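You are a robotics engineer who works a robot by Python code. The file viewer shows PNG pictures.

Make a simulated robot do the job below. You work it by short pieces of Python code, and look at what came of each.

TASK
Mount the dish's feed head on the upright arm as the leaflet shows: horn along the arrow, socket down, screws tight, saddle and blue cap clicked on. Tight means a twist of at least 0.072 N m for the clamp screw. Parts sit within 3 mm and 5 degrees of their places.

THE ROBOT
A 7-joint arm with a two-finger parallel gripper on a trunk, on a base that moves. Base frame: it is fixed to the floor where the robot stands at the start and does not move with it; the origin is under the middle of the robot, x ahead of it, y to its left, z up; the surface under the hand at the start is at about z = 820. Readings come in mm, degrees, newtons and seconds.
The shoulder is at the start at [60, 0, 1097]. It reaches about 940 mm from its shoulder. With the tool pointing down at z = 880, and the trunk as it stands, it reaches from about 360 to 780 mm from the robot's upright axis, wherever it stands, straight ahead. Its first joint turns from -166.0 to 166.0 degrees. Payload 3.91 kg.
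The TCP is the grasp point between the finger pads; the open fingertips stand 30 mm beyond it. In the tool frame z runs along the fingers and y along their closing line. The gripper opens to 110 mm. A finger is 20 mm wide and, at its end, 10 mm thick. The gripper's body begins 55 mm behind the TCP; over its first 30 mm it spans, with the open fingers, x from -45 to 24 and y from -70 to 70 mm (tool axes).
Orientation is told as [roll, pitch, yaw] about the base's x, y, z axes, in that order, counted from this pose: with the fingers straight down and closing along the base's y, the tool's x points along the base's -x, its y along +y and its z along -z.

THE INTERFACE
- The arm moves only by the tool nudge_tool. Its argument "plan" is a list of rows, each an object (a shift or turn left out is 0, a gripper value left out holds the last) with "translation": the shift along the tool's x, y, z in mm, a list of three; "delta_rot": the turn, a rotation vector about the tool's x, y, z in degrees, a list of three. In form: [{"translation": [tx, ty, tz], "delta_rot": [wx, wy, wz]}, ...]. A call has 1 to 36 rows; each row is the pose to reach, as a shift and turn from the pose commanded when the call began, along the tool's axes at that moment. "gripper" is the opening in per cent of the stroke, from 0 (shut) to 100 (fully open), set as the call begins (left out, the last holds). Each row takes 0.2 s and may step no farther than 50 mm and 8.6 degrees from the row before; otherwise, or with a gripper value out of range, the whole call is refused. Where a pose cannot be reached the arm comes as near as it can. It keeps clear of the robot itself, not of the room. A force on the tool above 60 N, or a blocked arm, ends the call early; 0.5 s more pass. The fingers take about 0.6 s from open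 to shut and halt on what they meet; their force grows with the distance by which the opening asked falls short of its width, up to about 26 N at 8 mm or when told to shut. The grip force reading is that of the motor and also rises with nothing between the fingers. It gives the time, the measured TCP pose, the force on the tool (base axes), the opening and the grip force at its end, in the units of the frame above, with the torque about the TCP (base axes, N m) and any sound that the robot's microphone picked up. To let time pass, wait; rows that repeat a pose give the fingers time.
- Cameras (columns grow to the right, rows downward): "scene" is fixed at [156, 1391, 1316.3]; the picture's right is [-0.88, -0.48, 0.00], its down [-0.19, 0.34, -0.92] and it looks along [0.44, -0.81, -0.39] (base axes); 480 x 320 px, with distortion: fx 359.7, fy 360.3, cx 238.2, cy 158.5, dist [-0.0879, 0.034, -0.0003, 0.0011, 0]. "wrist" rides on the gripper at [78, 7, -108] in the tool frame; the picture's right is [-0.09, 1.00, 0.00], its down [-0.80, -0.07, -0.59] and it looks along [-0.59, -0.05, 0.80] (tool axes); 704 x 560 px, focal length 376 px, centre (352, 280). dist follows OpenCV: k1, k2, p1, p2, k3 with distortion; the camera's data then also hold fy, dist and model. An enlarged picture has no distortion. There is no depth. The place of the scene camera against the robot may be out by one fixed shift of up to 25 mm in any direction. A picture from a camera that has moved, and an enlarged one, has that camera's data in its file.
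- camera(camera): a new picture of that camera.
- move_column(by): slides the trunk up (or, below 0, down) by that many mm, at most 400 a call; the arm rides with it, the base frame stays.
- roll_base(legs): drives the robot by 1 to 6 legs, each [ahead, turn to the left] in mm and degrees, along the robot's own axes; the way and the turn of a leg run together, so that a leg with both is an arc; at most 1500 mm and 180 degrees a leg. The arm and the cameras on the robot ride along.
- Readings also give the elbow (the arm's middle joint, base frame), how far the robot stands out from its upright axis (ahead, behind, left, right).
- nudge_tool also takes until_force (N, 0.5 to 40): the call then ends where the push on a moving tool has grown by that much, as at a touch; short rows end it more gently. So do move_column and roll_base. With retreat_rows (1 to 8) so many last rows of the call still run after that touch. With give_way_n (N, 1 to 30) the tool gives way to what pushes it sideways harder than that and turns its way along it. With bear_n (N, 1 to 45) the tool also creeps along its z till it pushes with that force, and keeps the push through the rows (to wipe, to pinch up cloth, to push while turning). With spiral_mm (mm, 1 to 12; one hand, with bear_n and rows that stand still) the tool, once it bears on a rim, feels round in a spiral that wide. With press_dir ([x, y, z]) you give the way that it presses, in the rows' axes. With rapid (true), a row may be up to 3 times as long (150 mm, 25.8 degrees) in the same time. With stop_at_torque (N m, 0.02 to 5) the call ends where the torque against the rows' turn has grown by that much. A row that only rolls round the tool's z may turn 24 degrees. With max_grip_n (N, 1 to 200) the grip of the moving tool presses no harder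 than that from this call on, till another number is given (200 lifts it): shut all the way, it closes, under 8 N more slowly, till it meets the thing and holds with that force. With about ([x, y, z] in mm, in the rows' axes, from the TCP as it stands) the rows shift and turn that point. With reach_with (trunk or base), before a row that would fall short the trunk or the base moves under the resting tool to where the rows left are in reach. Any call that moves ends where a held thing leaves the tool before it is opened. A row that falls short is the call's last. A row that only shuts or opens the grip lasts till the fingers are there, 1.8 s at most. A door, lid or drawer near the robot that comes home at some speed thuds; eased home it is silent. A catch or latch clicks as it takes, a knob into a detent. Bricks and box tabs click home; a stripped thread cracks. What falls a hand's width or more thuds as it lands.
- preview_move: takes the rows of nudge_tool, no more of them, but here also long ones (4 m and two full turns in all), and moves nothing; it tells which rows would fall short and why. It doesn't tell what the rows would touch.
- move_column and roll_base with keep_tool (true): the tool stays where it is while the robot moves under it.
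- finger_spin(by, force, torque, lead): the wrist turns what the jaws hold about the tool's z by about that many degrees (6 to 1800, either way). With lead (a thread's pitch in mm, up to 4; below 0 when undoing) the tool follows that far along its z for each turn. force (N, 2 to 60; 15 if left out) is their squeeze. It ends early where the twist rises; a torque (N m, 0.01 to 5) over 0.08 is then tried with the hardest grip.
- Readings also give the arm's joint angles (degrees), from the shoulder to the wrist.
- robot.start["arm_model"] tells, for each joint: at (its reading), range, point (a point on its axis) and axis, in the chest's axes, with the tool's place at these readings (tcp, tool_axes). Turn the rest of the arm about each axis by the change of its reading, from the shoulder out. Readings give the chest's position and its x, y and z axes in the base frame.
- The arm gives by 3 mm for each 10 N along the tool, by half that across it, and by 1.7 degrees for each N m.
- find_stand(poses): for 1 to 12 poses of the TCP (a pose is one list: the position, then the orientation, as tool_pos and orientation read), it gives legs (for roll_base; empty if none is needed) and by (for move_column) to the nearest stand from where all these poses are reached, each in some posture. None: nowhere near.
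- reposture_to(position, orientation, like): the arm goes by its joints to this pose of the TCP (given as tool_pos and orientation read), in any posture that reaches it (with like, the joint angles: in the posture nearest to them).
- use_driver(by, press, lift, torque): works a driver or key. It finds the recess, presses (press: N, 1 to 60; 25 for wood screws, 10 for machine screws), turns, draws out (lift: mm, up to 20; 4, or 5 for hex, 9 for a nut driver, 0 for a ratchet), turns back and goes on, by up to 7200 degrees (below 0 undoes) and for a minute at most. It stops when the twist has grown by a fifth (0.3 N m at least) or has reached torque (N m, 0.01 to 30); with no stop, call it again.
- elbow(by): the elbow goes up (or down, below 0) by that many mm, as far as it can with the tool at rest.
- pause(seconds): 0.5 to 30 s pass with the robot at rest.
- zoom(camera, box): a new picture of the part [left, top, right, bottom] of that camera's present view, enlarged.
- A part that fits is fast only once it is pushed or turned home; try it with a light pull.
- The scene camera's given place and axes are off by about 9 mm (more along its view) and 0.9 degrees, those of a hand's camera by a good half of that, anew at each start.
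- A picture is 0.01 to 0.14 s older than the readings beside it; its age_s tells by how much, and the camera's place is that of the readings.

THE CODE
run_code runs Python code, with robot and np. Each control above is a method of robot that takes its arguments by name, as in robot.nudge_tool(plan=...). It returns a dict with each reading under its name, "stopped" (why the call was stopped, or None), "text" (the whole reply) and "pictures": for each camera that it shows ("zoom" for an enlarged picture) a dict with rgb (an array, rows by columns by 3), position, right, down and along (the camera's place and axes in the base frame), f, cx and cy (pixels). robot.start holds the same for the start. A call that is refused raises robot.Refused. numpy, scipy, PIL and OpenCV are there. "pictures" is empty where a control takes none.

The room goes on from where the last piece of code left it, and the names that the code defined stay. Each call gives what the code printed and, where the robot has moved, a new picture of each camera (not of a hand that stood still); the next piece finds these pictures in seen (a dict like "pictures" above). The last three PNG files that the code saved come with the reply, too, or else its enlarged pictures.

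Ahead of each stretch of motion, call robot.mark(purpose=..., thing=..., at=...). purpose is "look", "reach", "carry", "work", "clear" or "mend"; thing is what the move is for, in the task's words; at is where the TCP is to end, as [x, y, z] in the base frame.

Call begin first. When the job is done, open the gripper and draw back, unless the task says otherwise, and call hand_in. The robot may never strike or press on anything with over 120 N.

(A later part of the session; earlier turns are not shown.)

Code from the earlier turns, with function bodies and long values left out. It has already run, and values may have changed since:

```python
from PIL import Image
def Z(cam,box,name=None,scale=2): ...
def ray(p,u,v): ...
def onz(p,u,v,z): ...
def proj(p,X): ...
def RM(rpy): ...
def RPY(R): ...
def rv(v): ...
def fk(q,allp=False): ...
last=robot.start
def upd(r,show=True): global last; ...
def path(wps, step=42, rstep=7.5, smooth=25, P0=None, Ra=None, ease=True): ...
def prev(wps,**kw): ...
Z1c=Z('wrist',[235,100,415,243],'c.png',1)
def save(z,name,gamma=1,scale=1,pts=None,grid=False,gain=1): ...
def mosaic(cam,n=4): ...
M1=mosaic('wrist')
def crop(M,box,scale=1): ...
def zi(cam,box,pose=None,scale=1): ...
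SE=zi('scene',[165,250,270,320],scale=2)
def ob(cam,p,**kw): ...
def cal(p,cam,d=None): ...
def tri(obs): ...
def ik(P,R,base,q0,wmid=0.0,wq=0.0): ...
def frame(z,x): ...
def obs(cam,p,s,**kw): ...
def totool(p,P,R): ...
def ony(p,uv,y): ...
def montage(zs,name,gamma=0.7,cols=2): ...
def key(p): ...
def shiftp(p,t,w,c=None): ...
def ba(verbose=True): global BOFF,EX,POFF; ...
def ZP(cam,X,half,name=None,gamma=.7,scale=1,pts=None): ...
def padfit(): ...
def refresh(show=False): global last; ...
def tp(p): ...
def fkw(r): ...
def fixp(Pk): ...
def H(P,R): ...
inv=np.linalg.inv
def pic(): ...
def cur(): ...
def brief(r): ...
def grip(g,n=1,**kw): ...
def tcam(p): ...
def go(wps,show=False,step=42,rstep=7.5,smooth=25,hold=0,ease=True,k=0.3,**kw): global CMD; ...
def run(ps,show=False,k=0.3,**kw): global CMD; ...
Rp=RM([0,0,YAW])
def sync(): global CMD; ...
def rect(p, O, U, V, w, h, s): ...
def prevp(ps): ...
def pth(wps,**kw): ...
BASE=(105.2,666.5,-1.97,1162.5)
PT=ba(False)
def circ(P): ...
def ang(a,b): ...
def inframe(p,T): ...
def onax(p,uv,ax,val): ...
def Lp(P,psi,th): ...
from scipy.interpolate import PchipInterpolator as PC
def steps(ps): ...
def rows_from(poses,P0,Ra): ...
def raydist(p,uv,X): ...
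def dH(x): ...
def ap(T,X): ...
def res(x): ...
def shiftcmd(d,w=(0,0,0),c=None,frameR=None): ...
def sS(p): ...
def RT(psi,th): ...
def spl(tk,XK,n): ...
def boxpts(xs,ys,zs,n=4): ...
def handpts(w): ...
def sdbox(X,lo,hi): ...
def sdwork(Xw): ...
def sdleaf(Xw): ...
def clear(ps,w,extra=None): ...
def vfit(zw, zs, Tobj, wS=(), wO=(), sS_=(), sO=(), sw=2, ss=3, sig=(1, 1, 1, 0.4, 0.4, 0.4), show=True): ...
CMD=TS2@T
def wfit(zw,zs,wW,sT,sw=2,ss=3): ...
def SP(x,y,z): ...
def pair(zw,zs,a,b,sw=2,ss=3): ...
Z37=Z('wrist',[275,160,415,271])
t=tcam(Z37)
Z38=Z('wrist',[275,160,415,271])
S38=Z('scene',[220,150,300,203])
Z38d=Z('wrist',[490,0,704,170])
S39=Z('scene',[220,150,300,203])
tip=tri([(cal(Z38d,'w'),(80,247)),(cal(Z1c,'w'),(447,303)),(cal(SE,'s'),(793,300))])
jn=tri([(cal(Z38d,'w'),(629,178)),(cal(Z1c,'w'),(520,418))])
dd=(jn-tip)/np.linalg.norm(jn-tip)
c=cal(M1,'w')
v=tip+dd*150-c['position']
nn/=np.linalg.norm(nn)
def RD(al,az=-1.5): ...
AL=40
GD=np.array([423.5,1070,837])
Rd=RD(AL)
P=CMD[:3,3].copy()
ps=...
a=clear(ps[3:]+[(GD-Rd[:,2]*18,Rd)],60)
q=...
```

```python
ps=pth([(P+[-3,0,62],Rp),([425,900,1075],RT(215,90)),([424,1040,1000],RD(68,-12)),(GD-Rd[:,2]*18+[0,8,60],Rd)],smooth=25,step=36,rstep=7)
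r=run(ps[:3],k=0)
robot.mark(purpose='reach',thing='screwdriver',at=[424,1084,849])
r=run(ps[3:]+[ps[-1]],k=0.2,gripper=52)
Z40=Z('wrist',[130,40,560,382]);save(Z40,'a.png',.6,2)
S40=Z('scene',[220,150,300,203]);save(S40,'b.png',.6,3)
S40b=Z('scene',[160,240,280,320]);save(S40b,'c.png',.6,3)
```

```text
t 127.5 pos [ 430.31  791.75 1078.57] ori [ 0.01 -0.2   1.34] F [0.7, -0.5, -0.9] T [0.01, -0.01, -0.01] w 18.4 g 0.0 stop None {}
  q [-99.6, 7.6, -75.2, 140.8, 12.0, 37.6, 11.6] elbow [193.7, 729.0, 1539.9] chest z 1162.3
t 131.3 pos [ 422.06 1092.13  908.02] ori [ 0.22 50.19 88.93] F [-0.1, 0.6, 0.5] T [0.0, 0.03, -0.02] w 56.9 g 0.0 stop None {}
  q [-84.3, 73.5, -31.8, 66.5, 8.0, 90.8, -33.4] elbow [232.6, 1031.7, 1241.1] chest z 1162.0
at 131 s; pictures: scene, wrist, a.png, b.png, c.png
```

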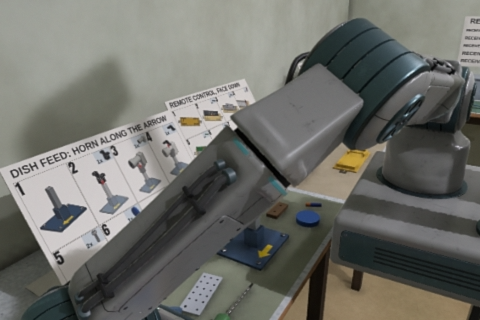

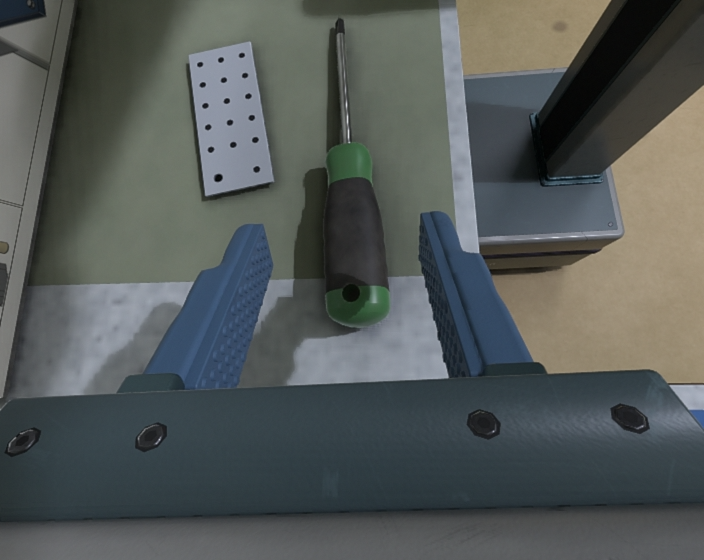

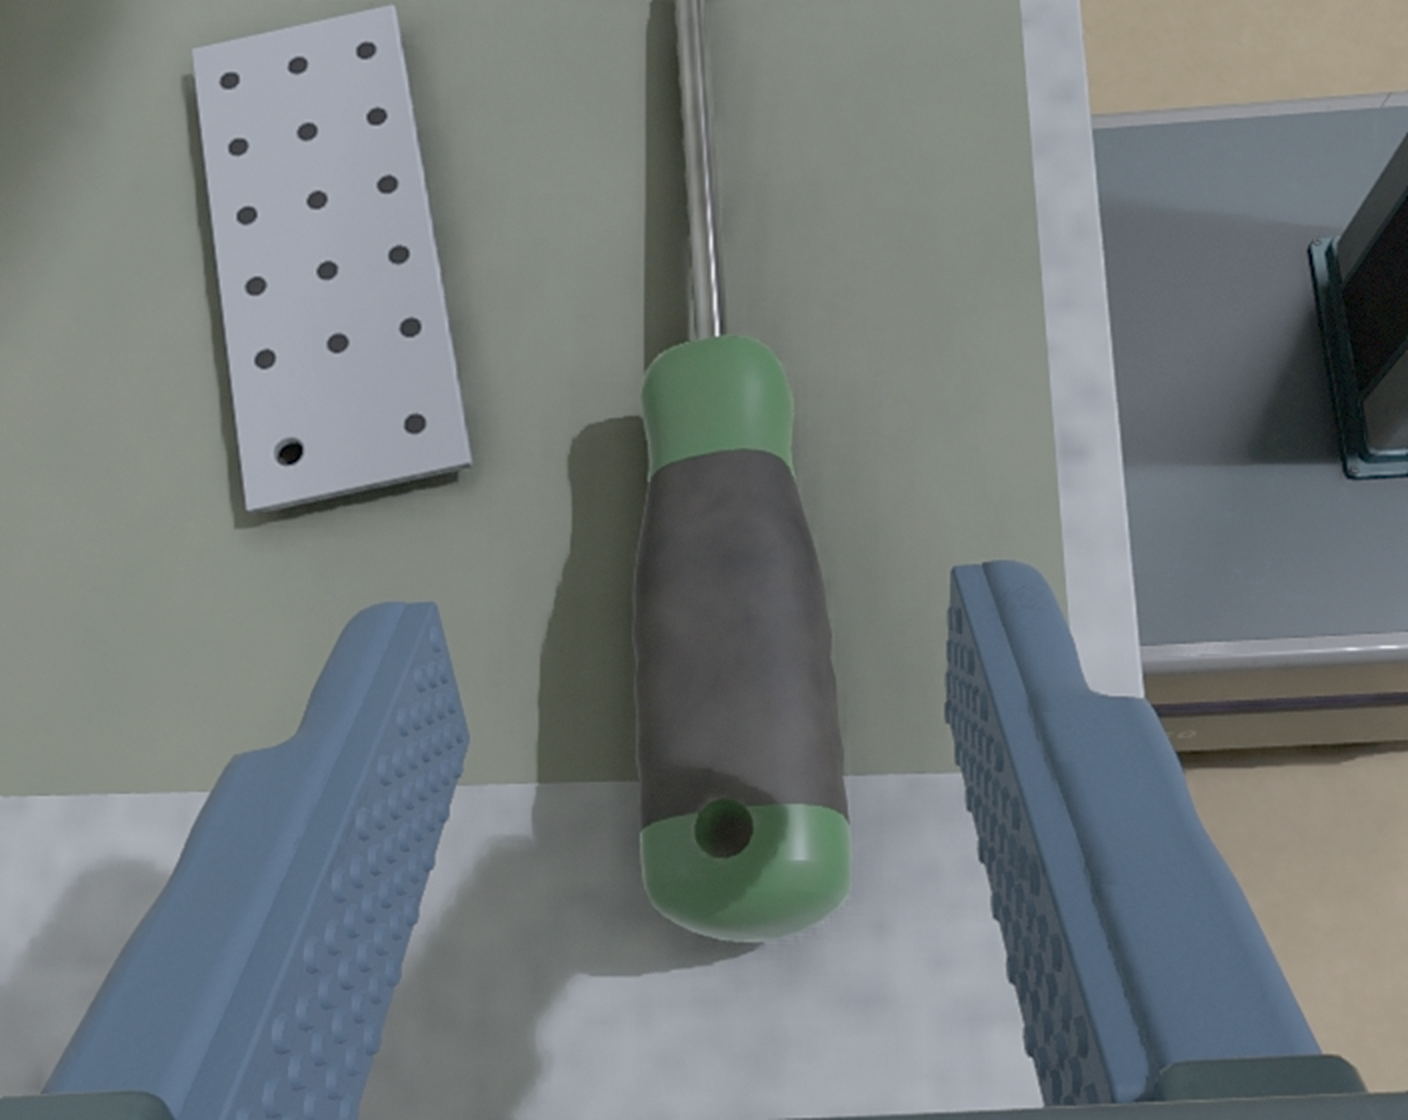

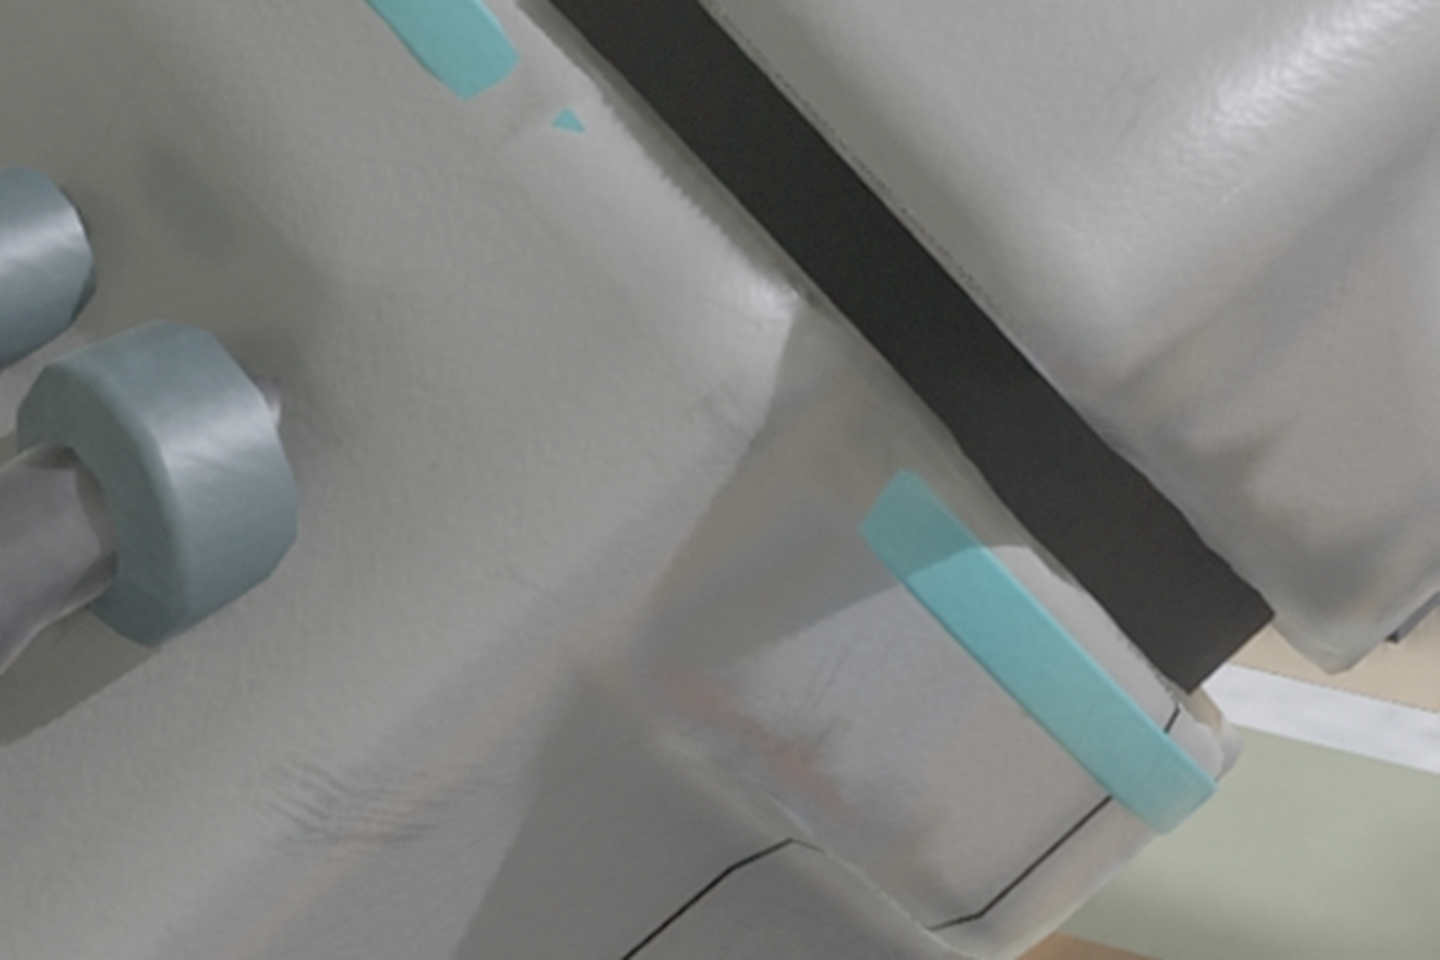

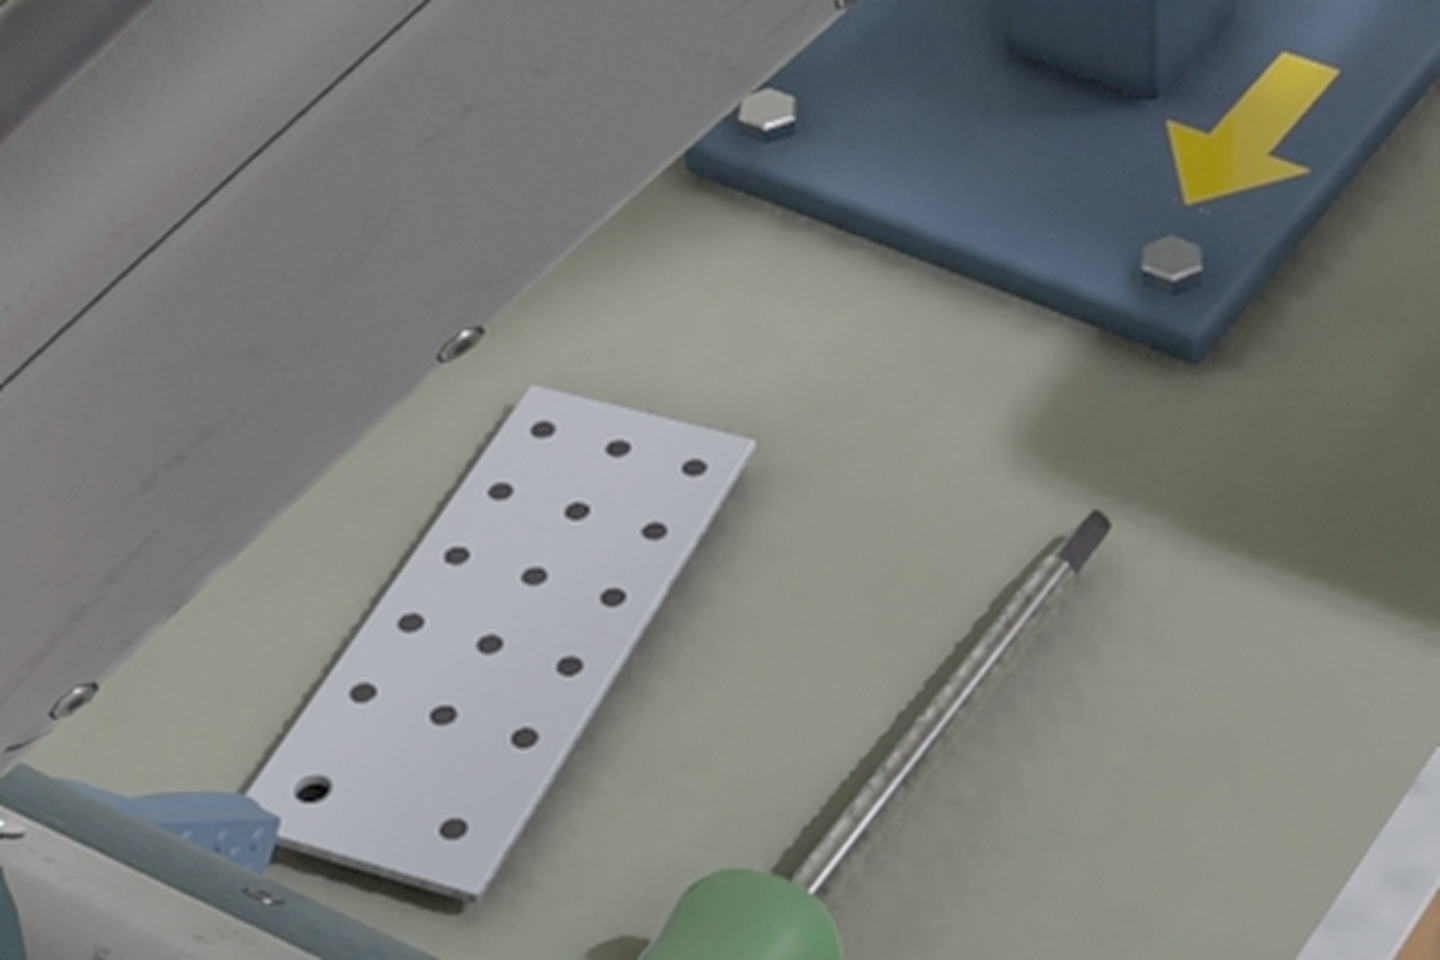

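```python
c=cal(Z40,'w');cs=cal(S40b,'s')
print('key',tri([(c,(396/2,6/2)),(cs,(756/3,440/3))]),PT['key1'],tri([(c,(415/2,424/2)),(cs,(454/3,828/3))]),raydist(c,(207.5,212),tri([(c,(415/2,424/2)),(cs,(454/3,828/3))])))
print('hole',tri([(c,(724/2,828/2)),(cal(Z1c,'w'),(571,525))]))
for z in(832,835):
    for l,r_ in(((641,850),(851,850)),((636,720),(839,720)),((634,620),(829,620)),((640,550),(815,550)),((642,400),(793,400))):
        a,b=onz(c,l[0]/2,l[1]/2,z),onz(c,r_[0]/2,r_[1]/2,z);print((a+b)/2,np.linalg.norm(a-b).round(1))
    print('end',onz(c,750/2,941/2,z),'front',onz(c,712/2,345/2,z-3))
W40=seen['wrist'];print('tip',onz(cal(W40,'w'),339.5,18,825))
# plane of the shaft in two views
def lineplane(p,a,b):
    o,d1=ray(p,*a);_,d2=ray(p,*b);n=np.cross(d1,d2);return o,n/np.linalg.norm(n)
o1,n1=lineplane(c,(690/2,0),(708/2,335/2));o2,n2=lineplane(cs,(1068/3,562/3),(803/3,886/3));dd=np.cross(n1,n2);dd/=np.linalg.norm(dd)*np.sign(dd[1]);print(dd*100)
for y in(892,995,1075):print(np.linalg.solve(np.array([n1,n2,[0,1,0]]),[n1@o1,n2@o2,y]))
```

```text
key [476.87 906.11 829.17] [479.88 902.28 825.79] [473.22 999.72 830.51] [-0.02  0.01 -0.01]
hole [ 422.   1082.18  852.04]
[ 419.53 1082.04  832.  ] 33.8
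[ 419.38 1060.24  832.  ] 33.5
[ 419.17 1042.71  832.  ] 32.8
[ 418.97 1030.01  832.  ] 29.9
[ 418.79 1001.53  832.  ] 26.6
end [ 419.85 1096.64  832.  ] front [419.1  988.64 829.  ]
[ 419.43 1082.59  835.  ] 33.3
[ 419.28 1061.13  835.  ] 33.0
[ 419.07 1043.87  835.  ] 32.3
[ 418.88 1031.37  835.  ] 29.4
[ 418.7  1003.32  835.  ] 26.2
end [ 419.74 1096.97  835.  ] front [419.  990.6 832. ]
tip [418.34 891.03 825.  ]
[ 1.25 99.66  8.09]
[418.26 892.   826.76]
[419.55 995.   835.13]
[ 420.55 1075.    841.62]
at 131 s; pictures: none, as the robot has not moved
```

```python
DRV0=dict(tip=np.array([418.4,891,824.]),end=np.array([419.6,1097,838.]))
sync();Rd=RD(40,-0.35);GD=np.array([419.3,1066,837.5])
r=go([(GD-Rd[:,2]*20+[0,1,22],Rd),(GD-Rd[:,2]*20,Rd)],step=10,smooth=5,until_force=3,k=0.3)
Z41=Z('wrist',[130,40,560,382]);save(cal(Z41,'w'),'a.png',.6,2,[GD,DRV0['end']])
```

```text
t 134.1 pos [ 420.36 1078.27  851.34] ori [-0.39 49.8  88.98] F [-0.2, 0.4, 0.4] T [0.01, -0.03, -0.01] w 56.9 g 0.1 stop None {}
  q [-83.7, 78.1, -29.8, 66.9, 8.5, 85.2, -31.6] elbow [236.7, 1036.6, 1211.5] chest z 1162.0
at 134 s; pictures: scene, wrist, a.png
```

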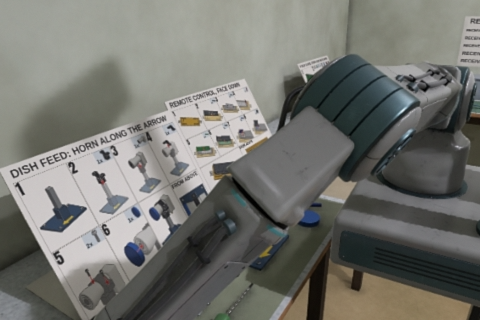

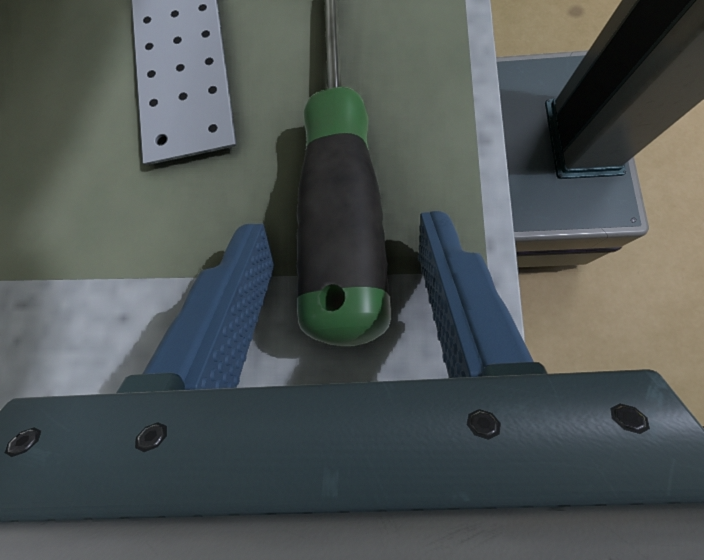

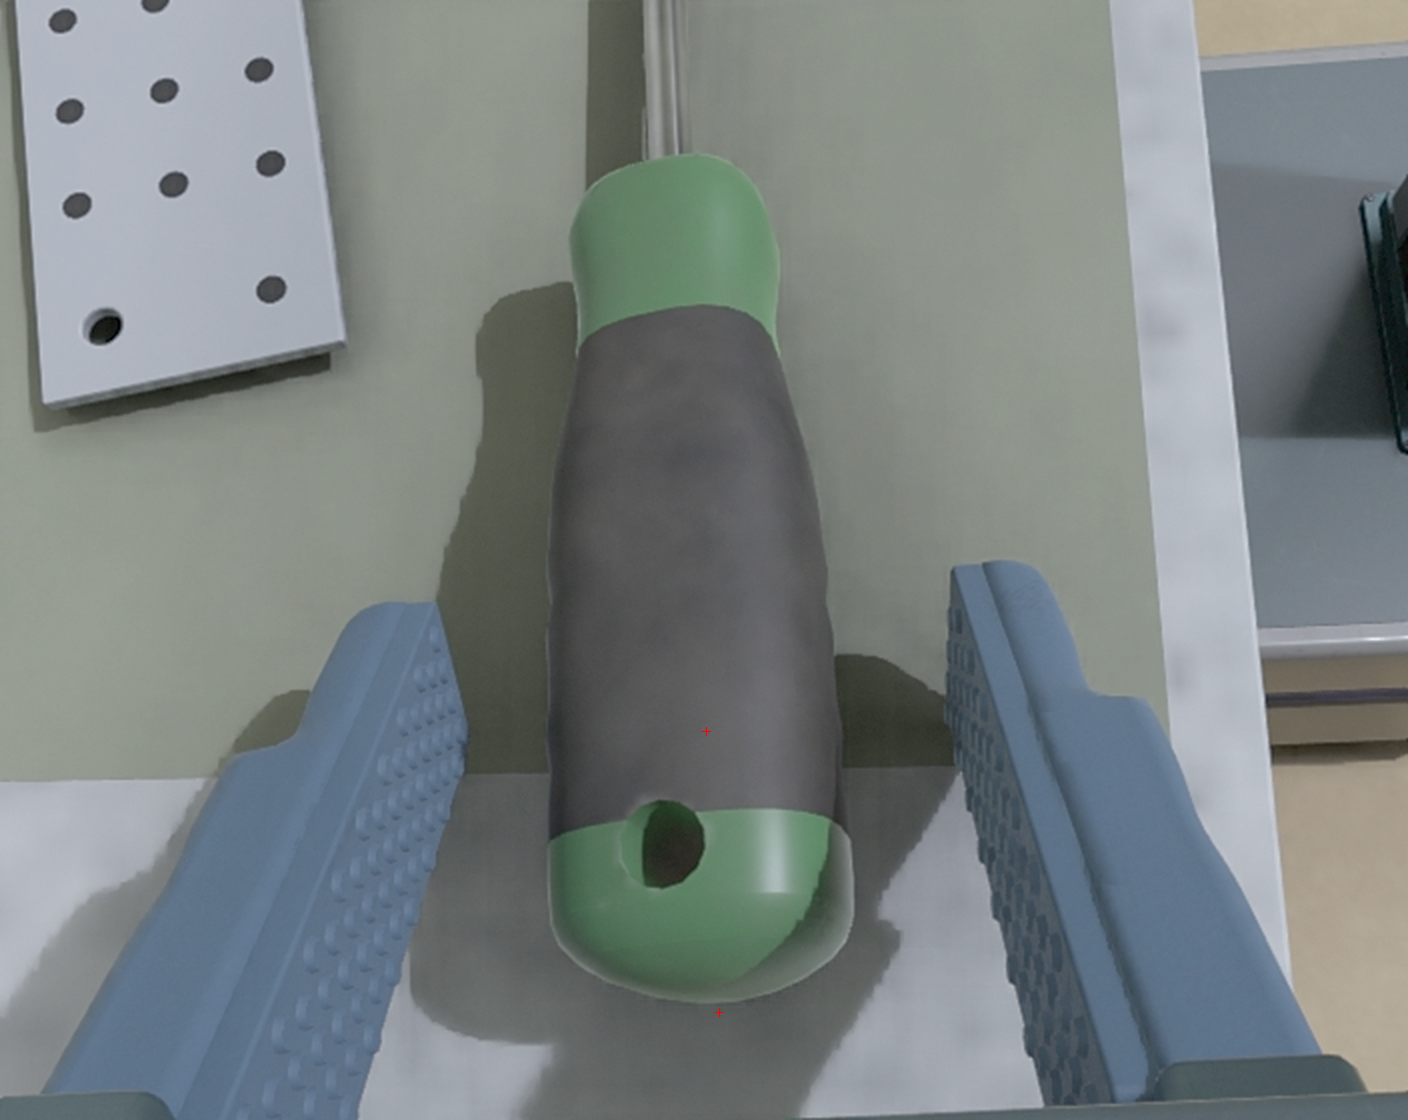

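```python
r=grip(0,max_grip_n=14)
Z42=Z('wrist',[130,40,560,382]);save(Z42,'a.png',.6,1)
TG=CMD.copy();tipT=ap(inv(TG),DRV0['tip']);print(tipT);gT=np.array([0,0,20.]);v=tipT-gT;print(np.linalg.norm(v),np.degrees(np.arctan2(v[0],v[2])))
tipT[1]=0
def bytip(tipw,al,tt): R=RD(al,-0.35);return np.array(tipw,float)-R@tt,R
f=PC([0,3,9,14],np.array([[*DRV0['tip'],40],[419,897,845,52],[420,925,850,98],[420,935,832,116]]))
ps=[bytip(x[:3],x[3],tipT) for x in f(np.arange(1,15))];print(steps(ps));a=clear(ps,33)
r=prevp(ps+[(np.array([420,935,1005.]),RD(90))])
```

```text
t 135.4 pos [ 420.94 1078.52  851.69] ori [-0.43 49.87 88.99] F [-0.8, 1.0, 0.9] T [-0.01, -0.01, -0.04] w 33.2 g 12.4 stop None {'mean force': [0.04, 0.09, 0.3]}
[101.5   -0.21 162.12]
174.64637338037454 35.534377774912834
(np.float64(27.39749061365388), np.float64(8.887708330663353))
clearance work/leaflet/table [ 71.17 158.04  22.32] [13  0  0]
15 every row is in reach
at 135 s; pictures: scene, wrist, a.png
```

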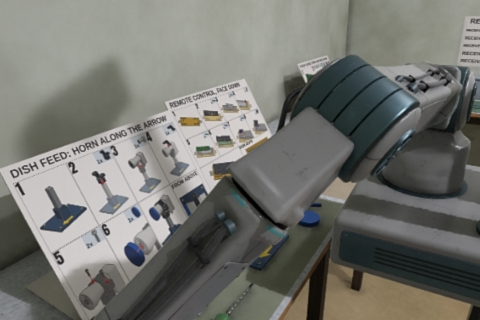

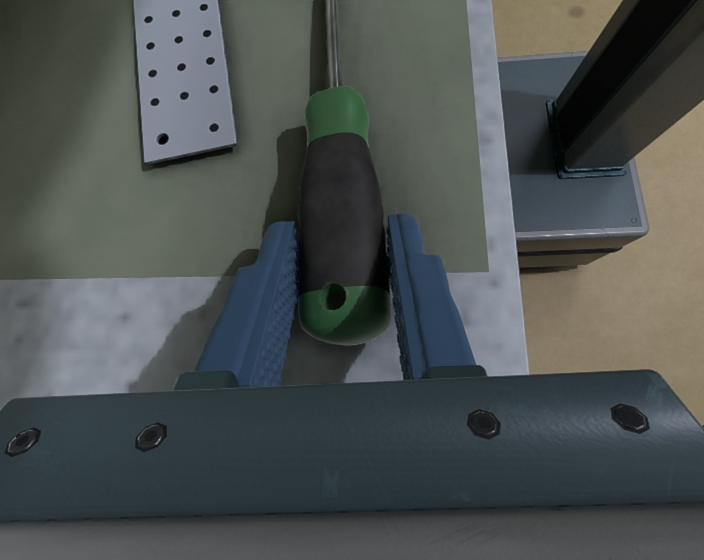

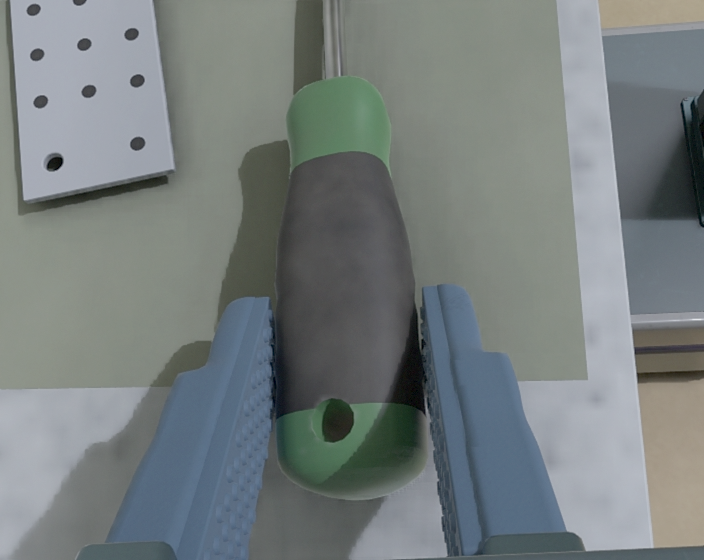

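```python
f=PC([0,3,11,16],np.array([[*DRV0['tip'],40],[419,900,845,50],[422,950,850,106],[423,962,830,123]]))
ps=[bytip(x[:3],x[3],tipT) for x in f(np.arange(1,17))];print(steps(ps));a=clear(ps,33)
if 'every row' in prevp(ps+[bytip([423,962,815],123,tipT),(np.array([423,962,1000.]),RD(90))])['text']:
    robot.mark(purpose='carry',thing='screwdriver',at=[float(v) for v in ps[-1][0].round()])
    r=run(ps+[ps[-1]]*2,k=0.2)
    S43=Z('scene',[110,140,380,320]);save(S43,'a.png',.7,3)
```

```text
(np.float64(23.7317804802718), np.float64(8.242673167970366))
clearance work/leaflet/table [ 53.14 157.29  20.62] [15  0  0]
18 every row is in reach
t 139.2 pos [ 423.94  959.3  1019.24] ori [ -0.02 -32.88  89.72] F [0.5, -0.7, -0.8] T [0.01, 0.01, -0.02] w 33.1 g 13.4 stop None {'mean force': [-0.07, -0.43, -0.77]}
  q [-32.1, 19.8, 5.7, 140.7, 91.8, 24.4, -142.0] elbow [306.1, 749.8, 1507.7] chest z 1163.1
at 139 s; pictures: scene, wrist, a.png
```

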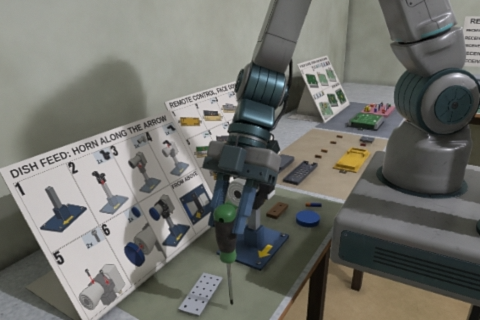

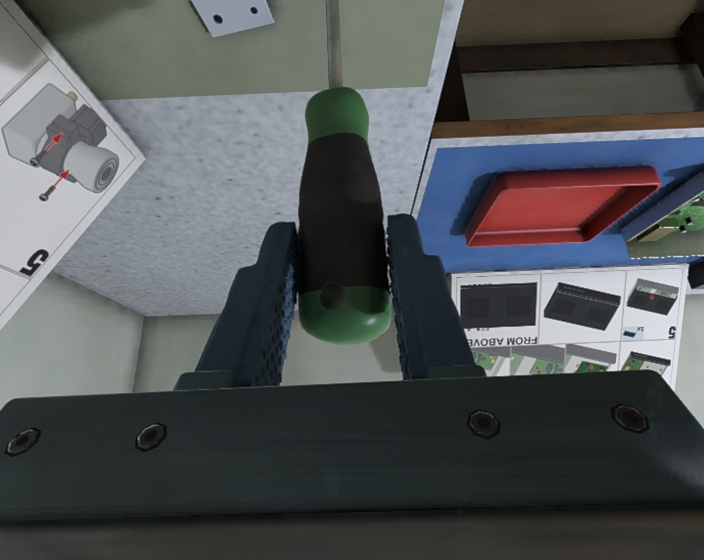

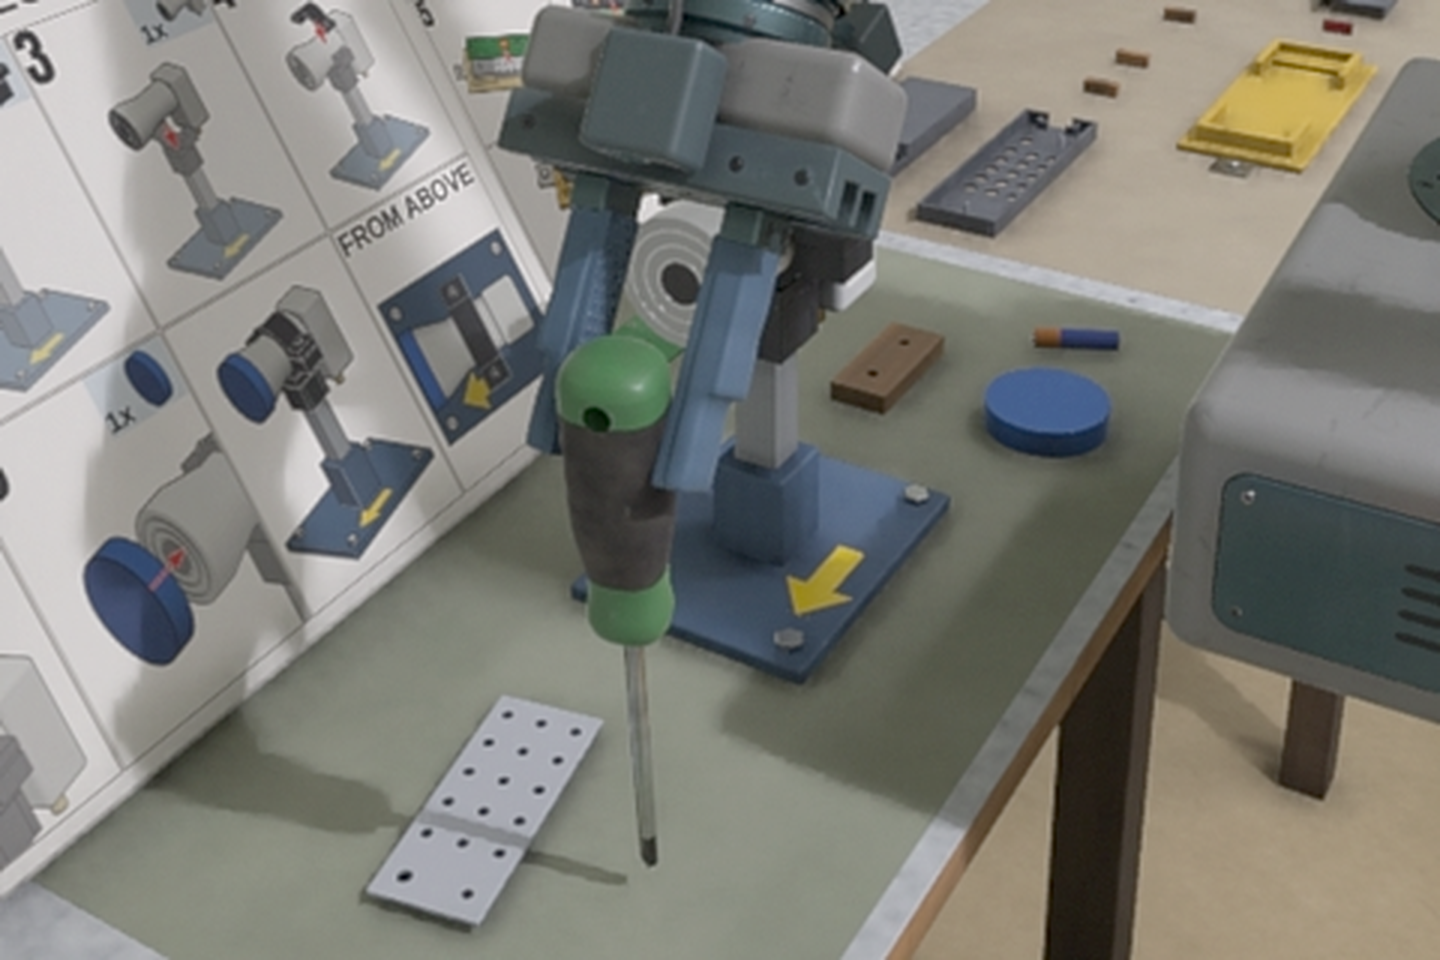

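```python
r=go([shiftcmd([0,0,-16])],step=2.5,smooth=0,until_force=2,ease=False)
if r['stopped']:
    robot.mark(purpose='work',thing='screwdriver',at=[423,962,995])
    TG2=CMD.copy();tipw=ap(TG2,tipT);print('tip',tipw)
    c0=ap(TG2,[-1,0,18]);Rv=RD(90,-0.35);c1=tipw+[0,0,176-6]
    ps=[]
    for s_ in (1-np.cos(np.linspace(0,np.pi,13)[1:]))/2:
        R=RD(123-33*s_,-0.35);ps.append((c0+(c1-c0)*s_-R@[-1+s_,0,18-12*s_],R))
    r=run([(TG2[:3,3],TG2[:3,:3])]*2+ps+[ps[-1]],k=0.2,max_grip_n=3)
S44=Z('scene',[110,140,380,320]);save(S44,'a.png',.7,3)
Z44=Z('wrist',[170,40,530,326]);save(Z44,'b.png',.6,2)
```

```text
t 141.1 pos [ 422.4   958.   1009.29] ori [ -0.04 -32.99  89.8 ] F [-0.9, 0.2, 2.1] T [0.02, 0.04, -0.01] w 33.1 g 12.9 stop stopped in row 7: the force on the tool changed by as much as was asked; the commanded pose now lies on the row's line, as far along as the tool got {'stopped in row 7': "the force on the tool changed by as much as was asked; the commanded pose now lies on the row's line, as far along as the tool got"}
  q [-32.1, 21.4, 5.6, 141.2, 96.2, 24.5, -147.1] elbow [317.7, 752.5, 1501.6] chest z 1163.1
tip [422.52 961.14 818.04]
t 144.2 pos [424.28 961.85 994.9 ] ori [ 0.05 -0.22 89.43] F [-0.1, 0.1, 2.8] T [0.02, 0.02, 0.0] w 32.6 g 1.4 stop None {}
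  q [-74.2, 27.8, -27.3, 126.9, 25.5, 30.4, -64.1] elbow [245.4, 855.7, 1483.9] chest z 1163.1
at 144 s; pictures: scene, wrist, a.png, b.png
```

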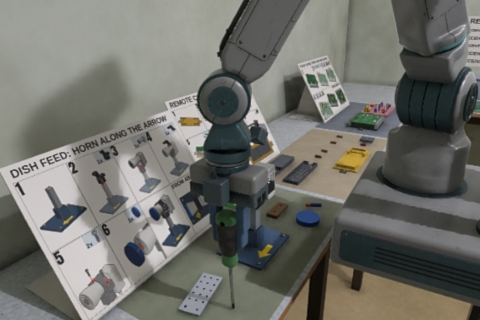

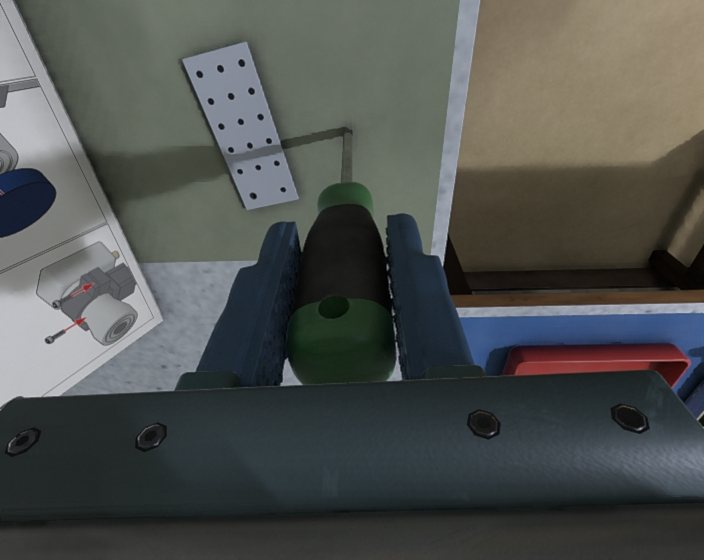

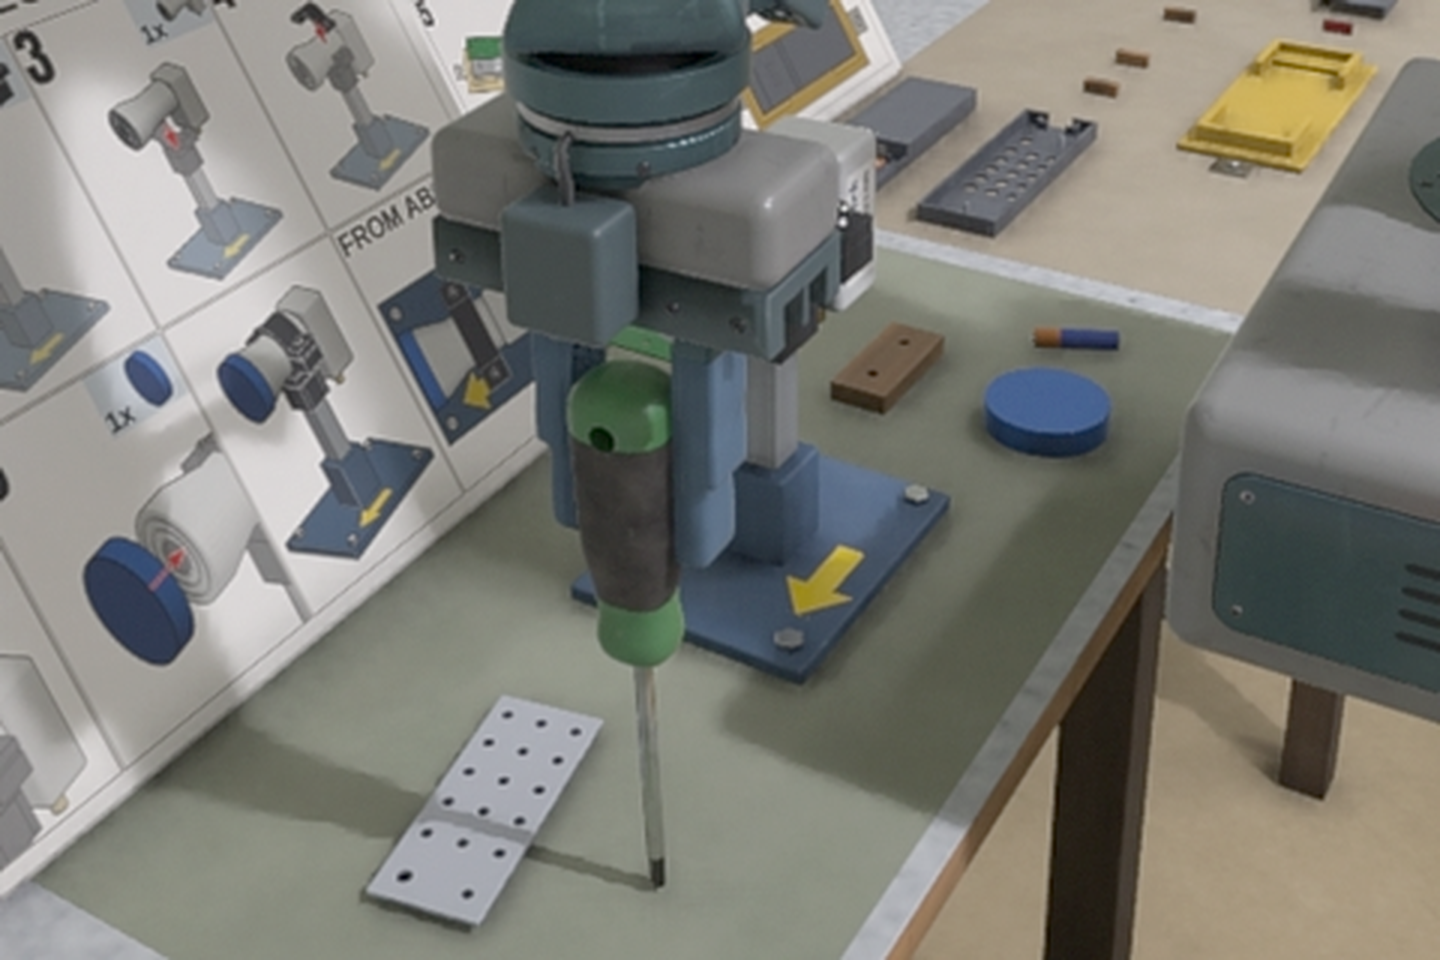

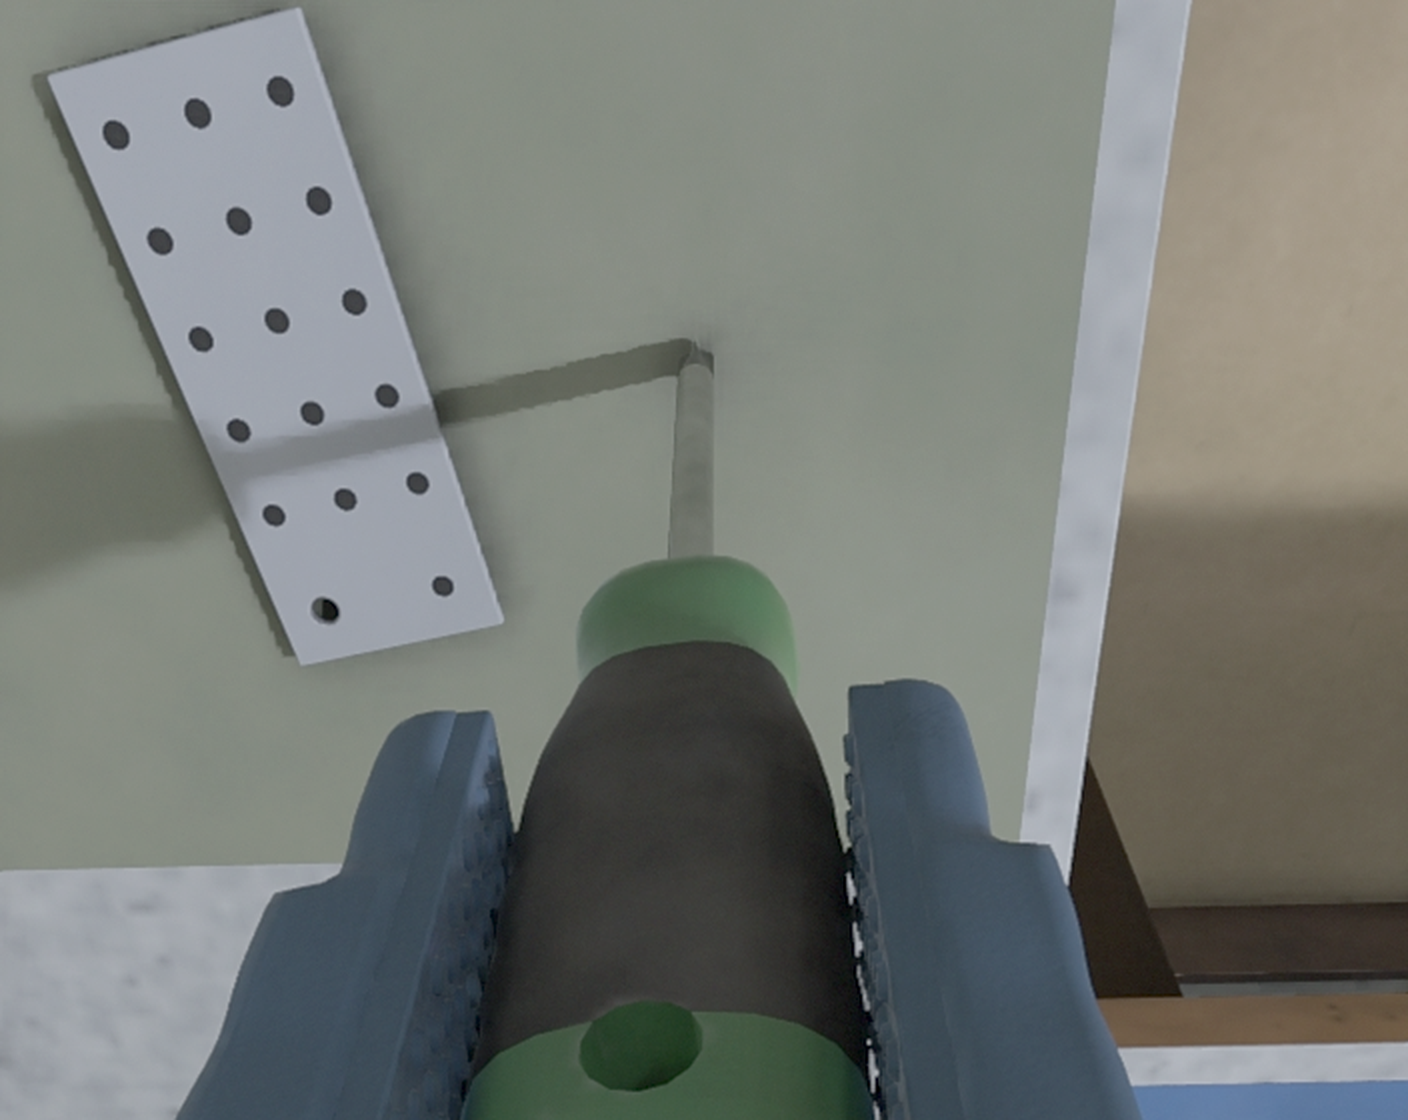

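```python
t=tcam(Z44);print('tip',onz(t,697/2,352/2,175),proj(t,[0,0,175])*2)
S44b=Z('scene',[170,195,290,275]);P,R=tp(Z44);cs=totool(cal(S44b,'s'),P,R);save(cs,'a.png',.6,3,[(0,0,-32),(0,0,0),(0,0,30),(0,0,75),(-10,17.1,30),(10,17.1,30),(-10,-17.1,30),(-10,17.1,-55)])
cs0=totool(cal(S44,'s'),P,R);print('hole',tri([(t,(641/2,1046/2)),(cs0,(602/3,438/3))]),'tip',tri([(t,(697/2,352/2)),(cs0,(659/3,887/3))]))
```

```text
tip [  2.32   0.09 175.  ] [697.83 365.42]
hole [-6.12 -5.46 -3.98] tip [  2.68   0.47 174.28]
at 144 s; pictures: a.png
```

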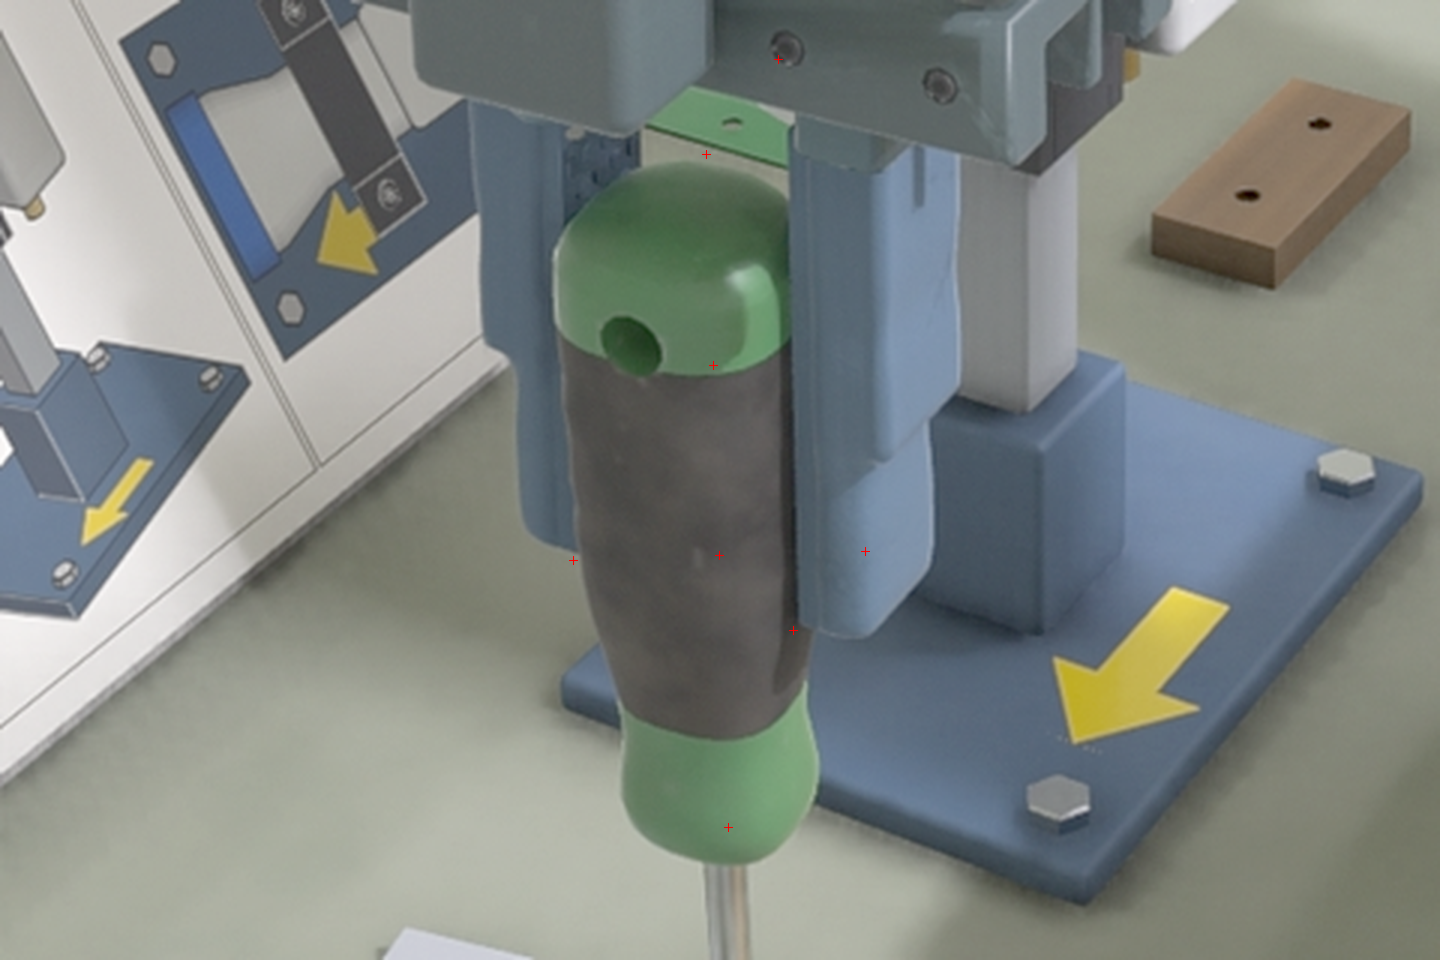

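```python
t42=tcam(Z42);t41=tcam(Z41)
def ring(t,l,r_,D=33.0):
    o,a=ray(t,*l);_,b=ray(t,*r_);m=(a+b);m/=np.linalg.norm(m);return o+m*(D/2)/np.sin(np.arccos(a@b)/2)
print('before',ring(t41,(549/2,840/2),(851/2,838/2)),'now',ring(t,(471/2,1080/2),(866/2,1070/2)))
hw=tri([(cal(Z40,'w'),(362,414)),(cal(Z41,'w'),(662/2,843/2))]);print('hole',hw,ap(inv(H(*tp(Z41))),hw))
for z in(-14,-16,-18):print(z,onz(t,641/2,1046/2,z),onz(t,668/2,1075/2,z))
csh=shiftp(cs,[0,0,0],[0,0,0]);csh['cx']=cs['cx']+2;csh['cy']=cs['cy']-.7
print('back hole',[onax(csh,(632/3,346/3),1,y) for y in(2,3,4)])
print('shaft',onax(csh,(727/3,870/3),1,0),onax(csh,(730/3,958/3),1,0),'front',onax(csh,(719.5/3,775/3),1,0),'top',onax(csh,(690/3,190/3),1,0))
```

```text
before [-10.66  -0.25   9.27] now [-8.15 -0.61 -3.36]
hole [ 420.97 1085.27  870.62] [ 10.19  -0.61 -17.79]
-14 [  4.4   -1.17 -14.  ] [  1.41   0.53 -14.  ]
-16 [  6.13  -0.9  -16.  ] [  3.21   0.76 -16.  ]
-18 [  7.85  -0.62 -18.  ] [  5.01   1.   -18.  ]
back hole [array([-24.34,   2.  , -16.97]), array([-25.9 ,   3.  , -18.13]), array([-27.46,   4.  , -19.29])]
shaft [-2.48  0.   80.87] [-2.49  0.   96.08] front [-3.59  0.   63.99] top [ -5.81   0.   -29.44]
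at 144 s; pictures: none, as the robot has not moved
```

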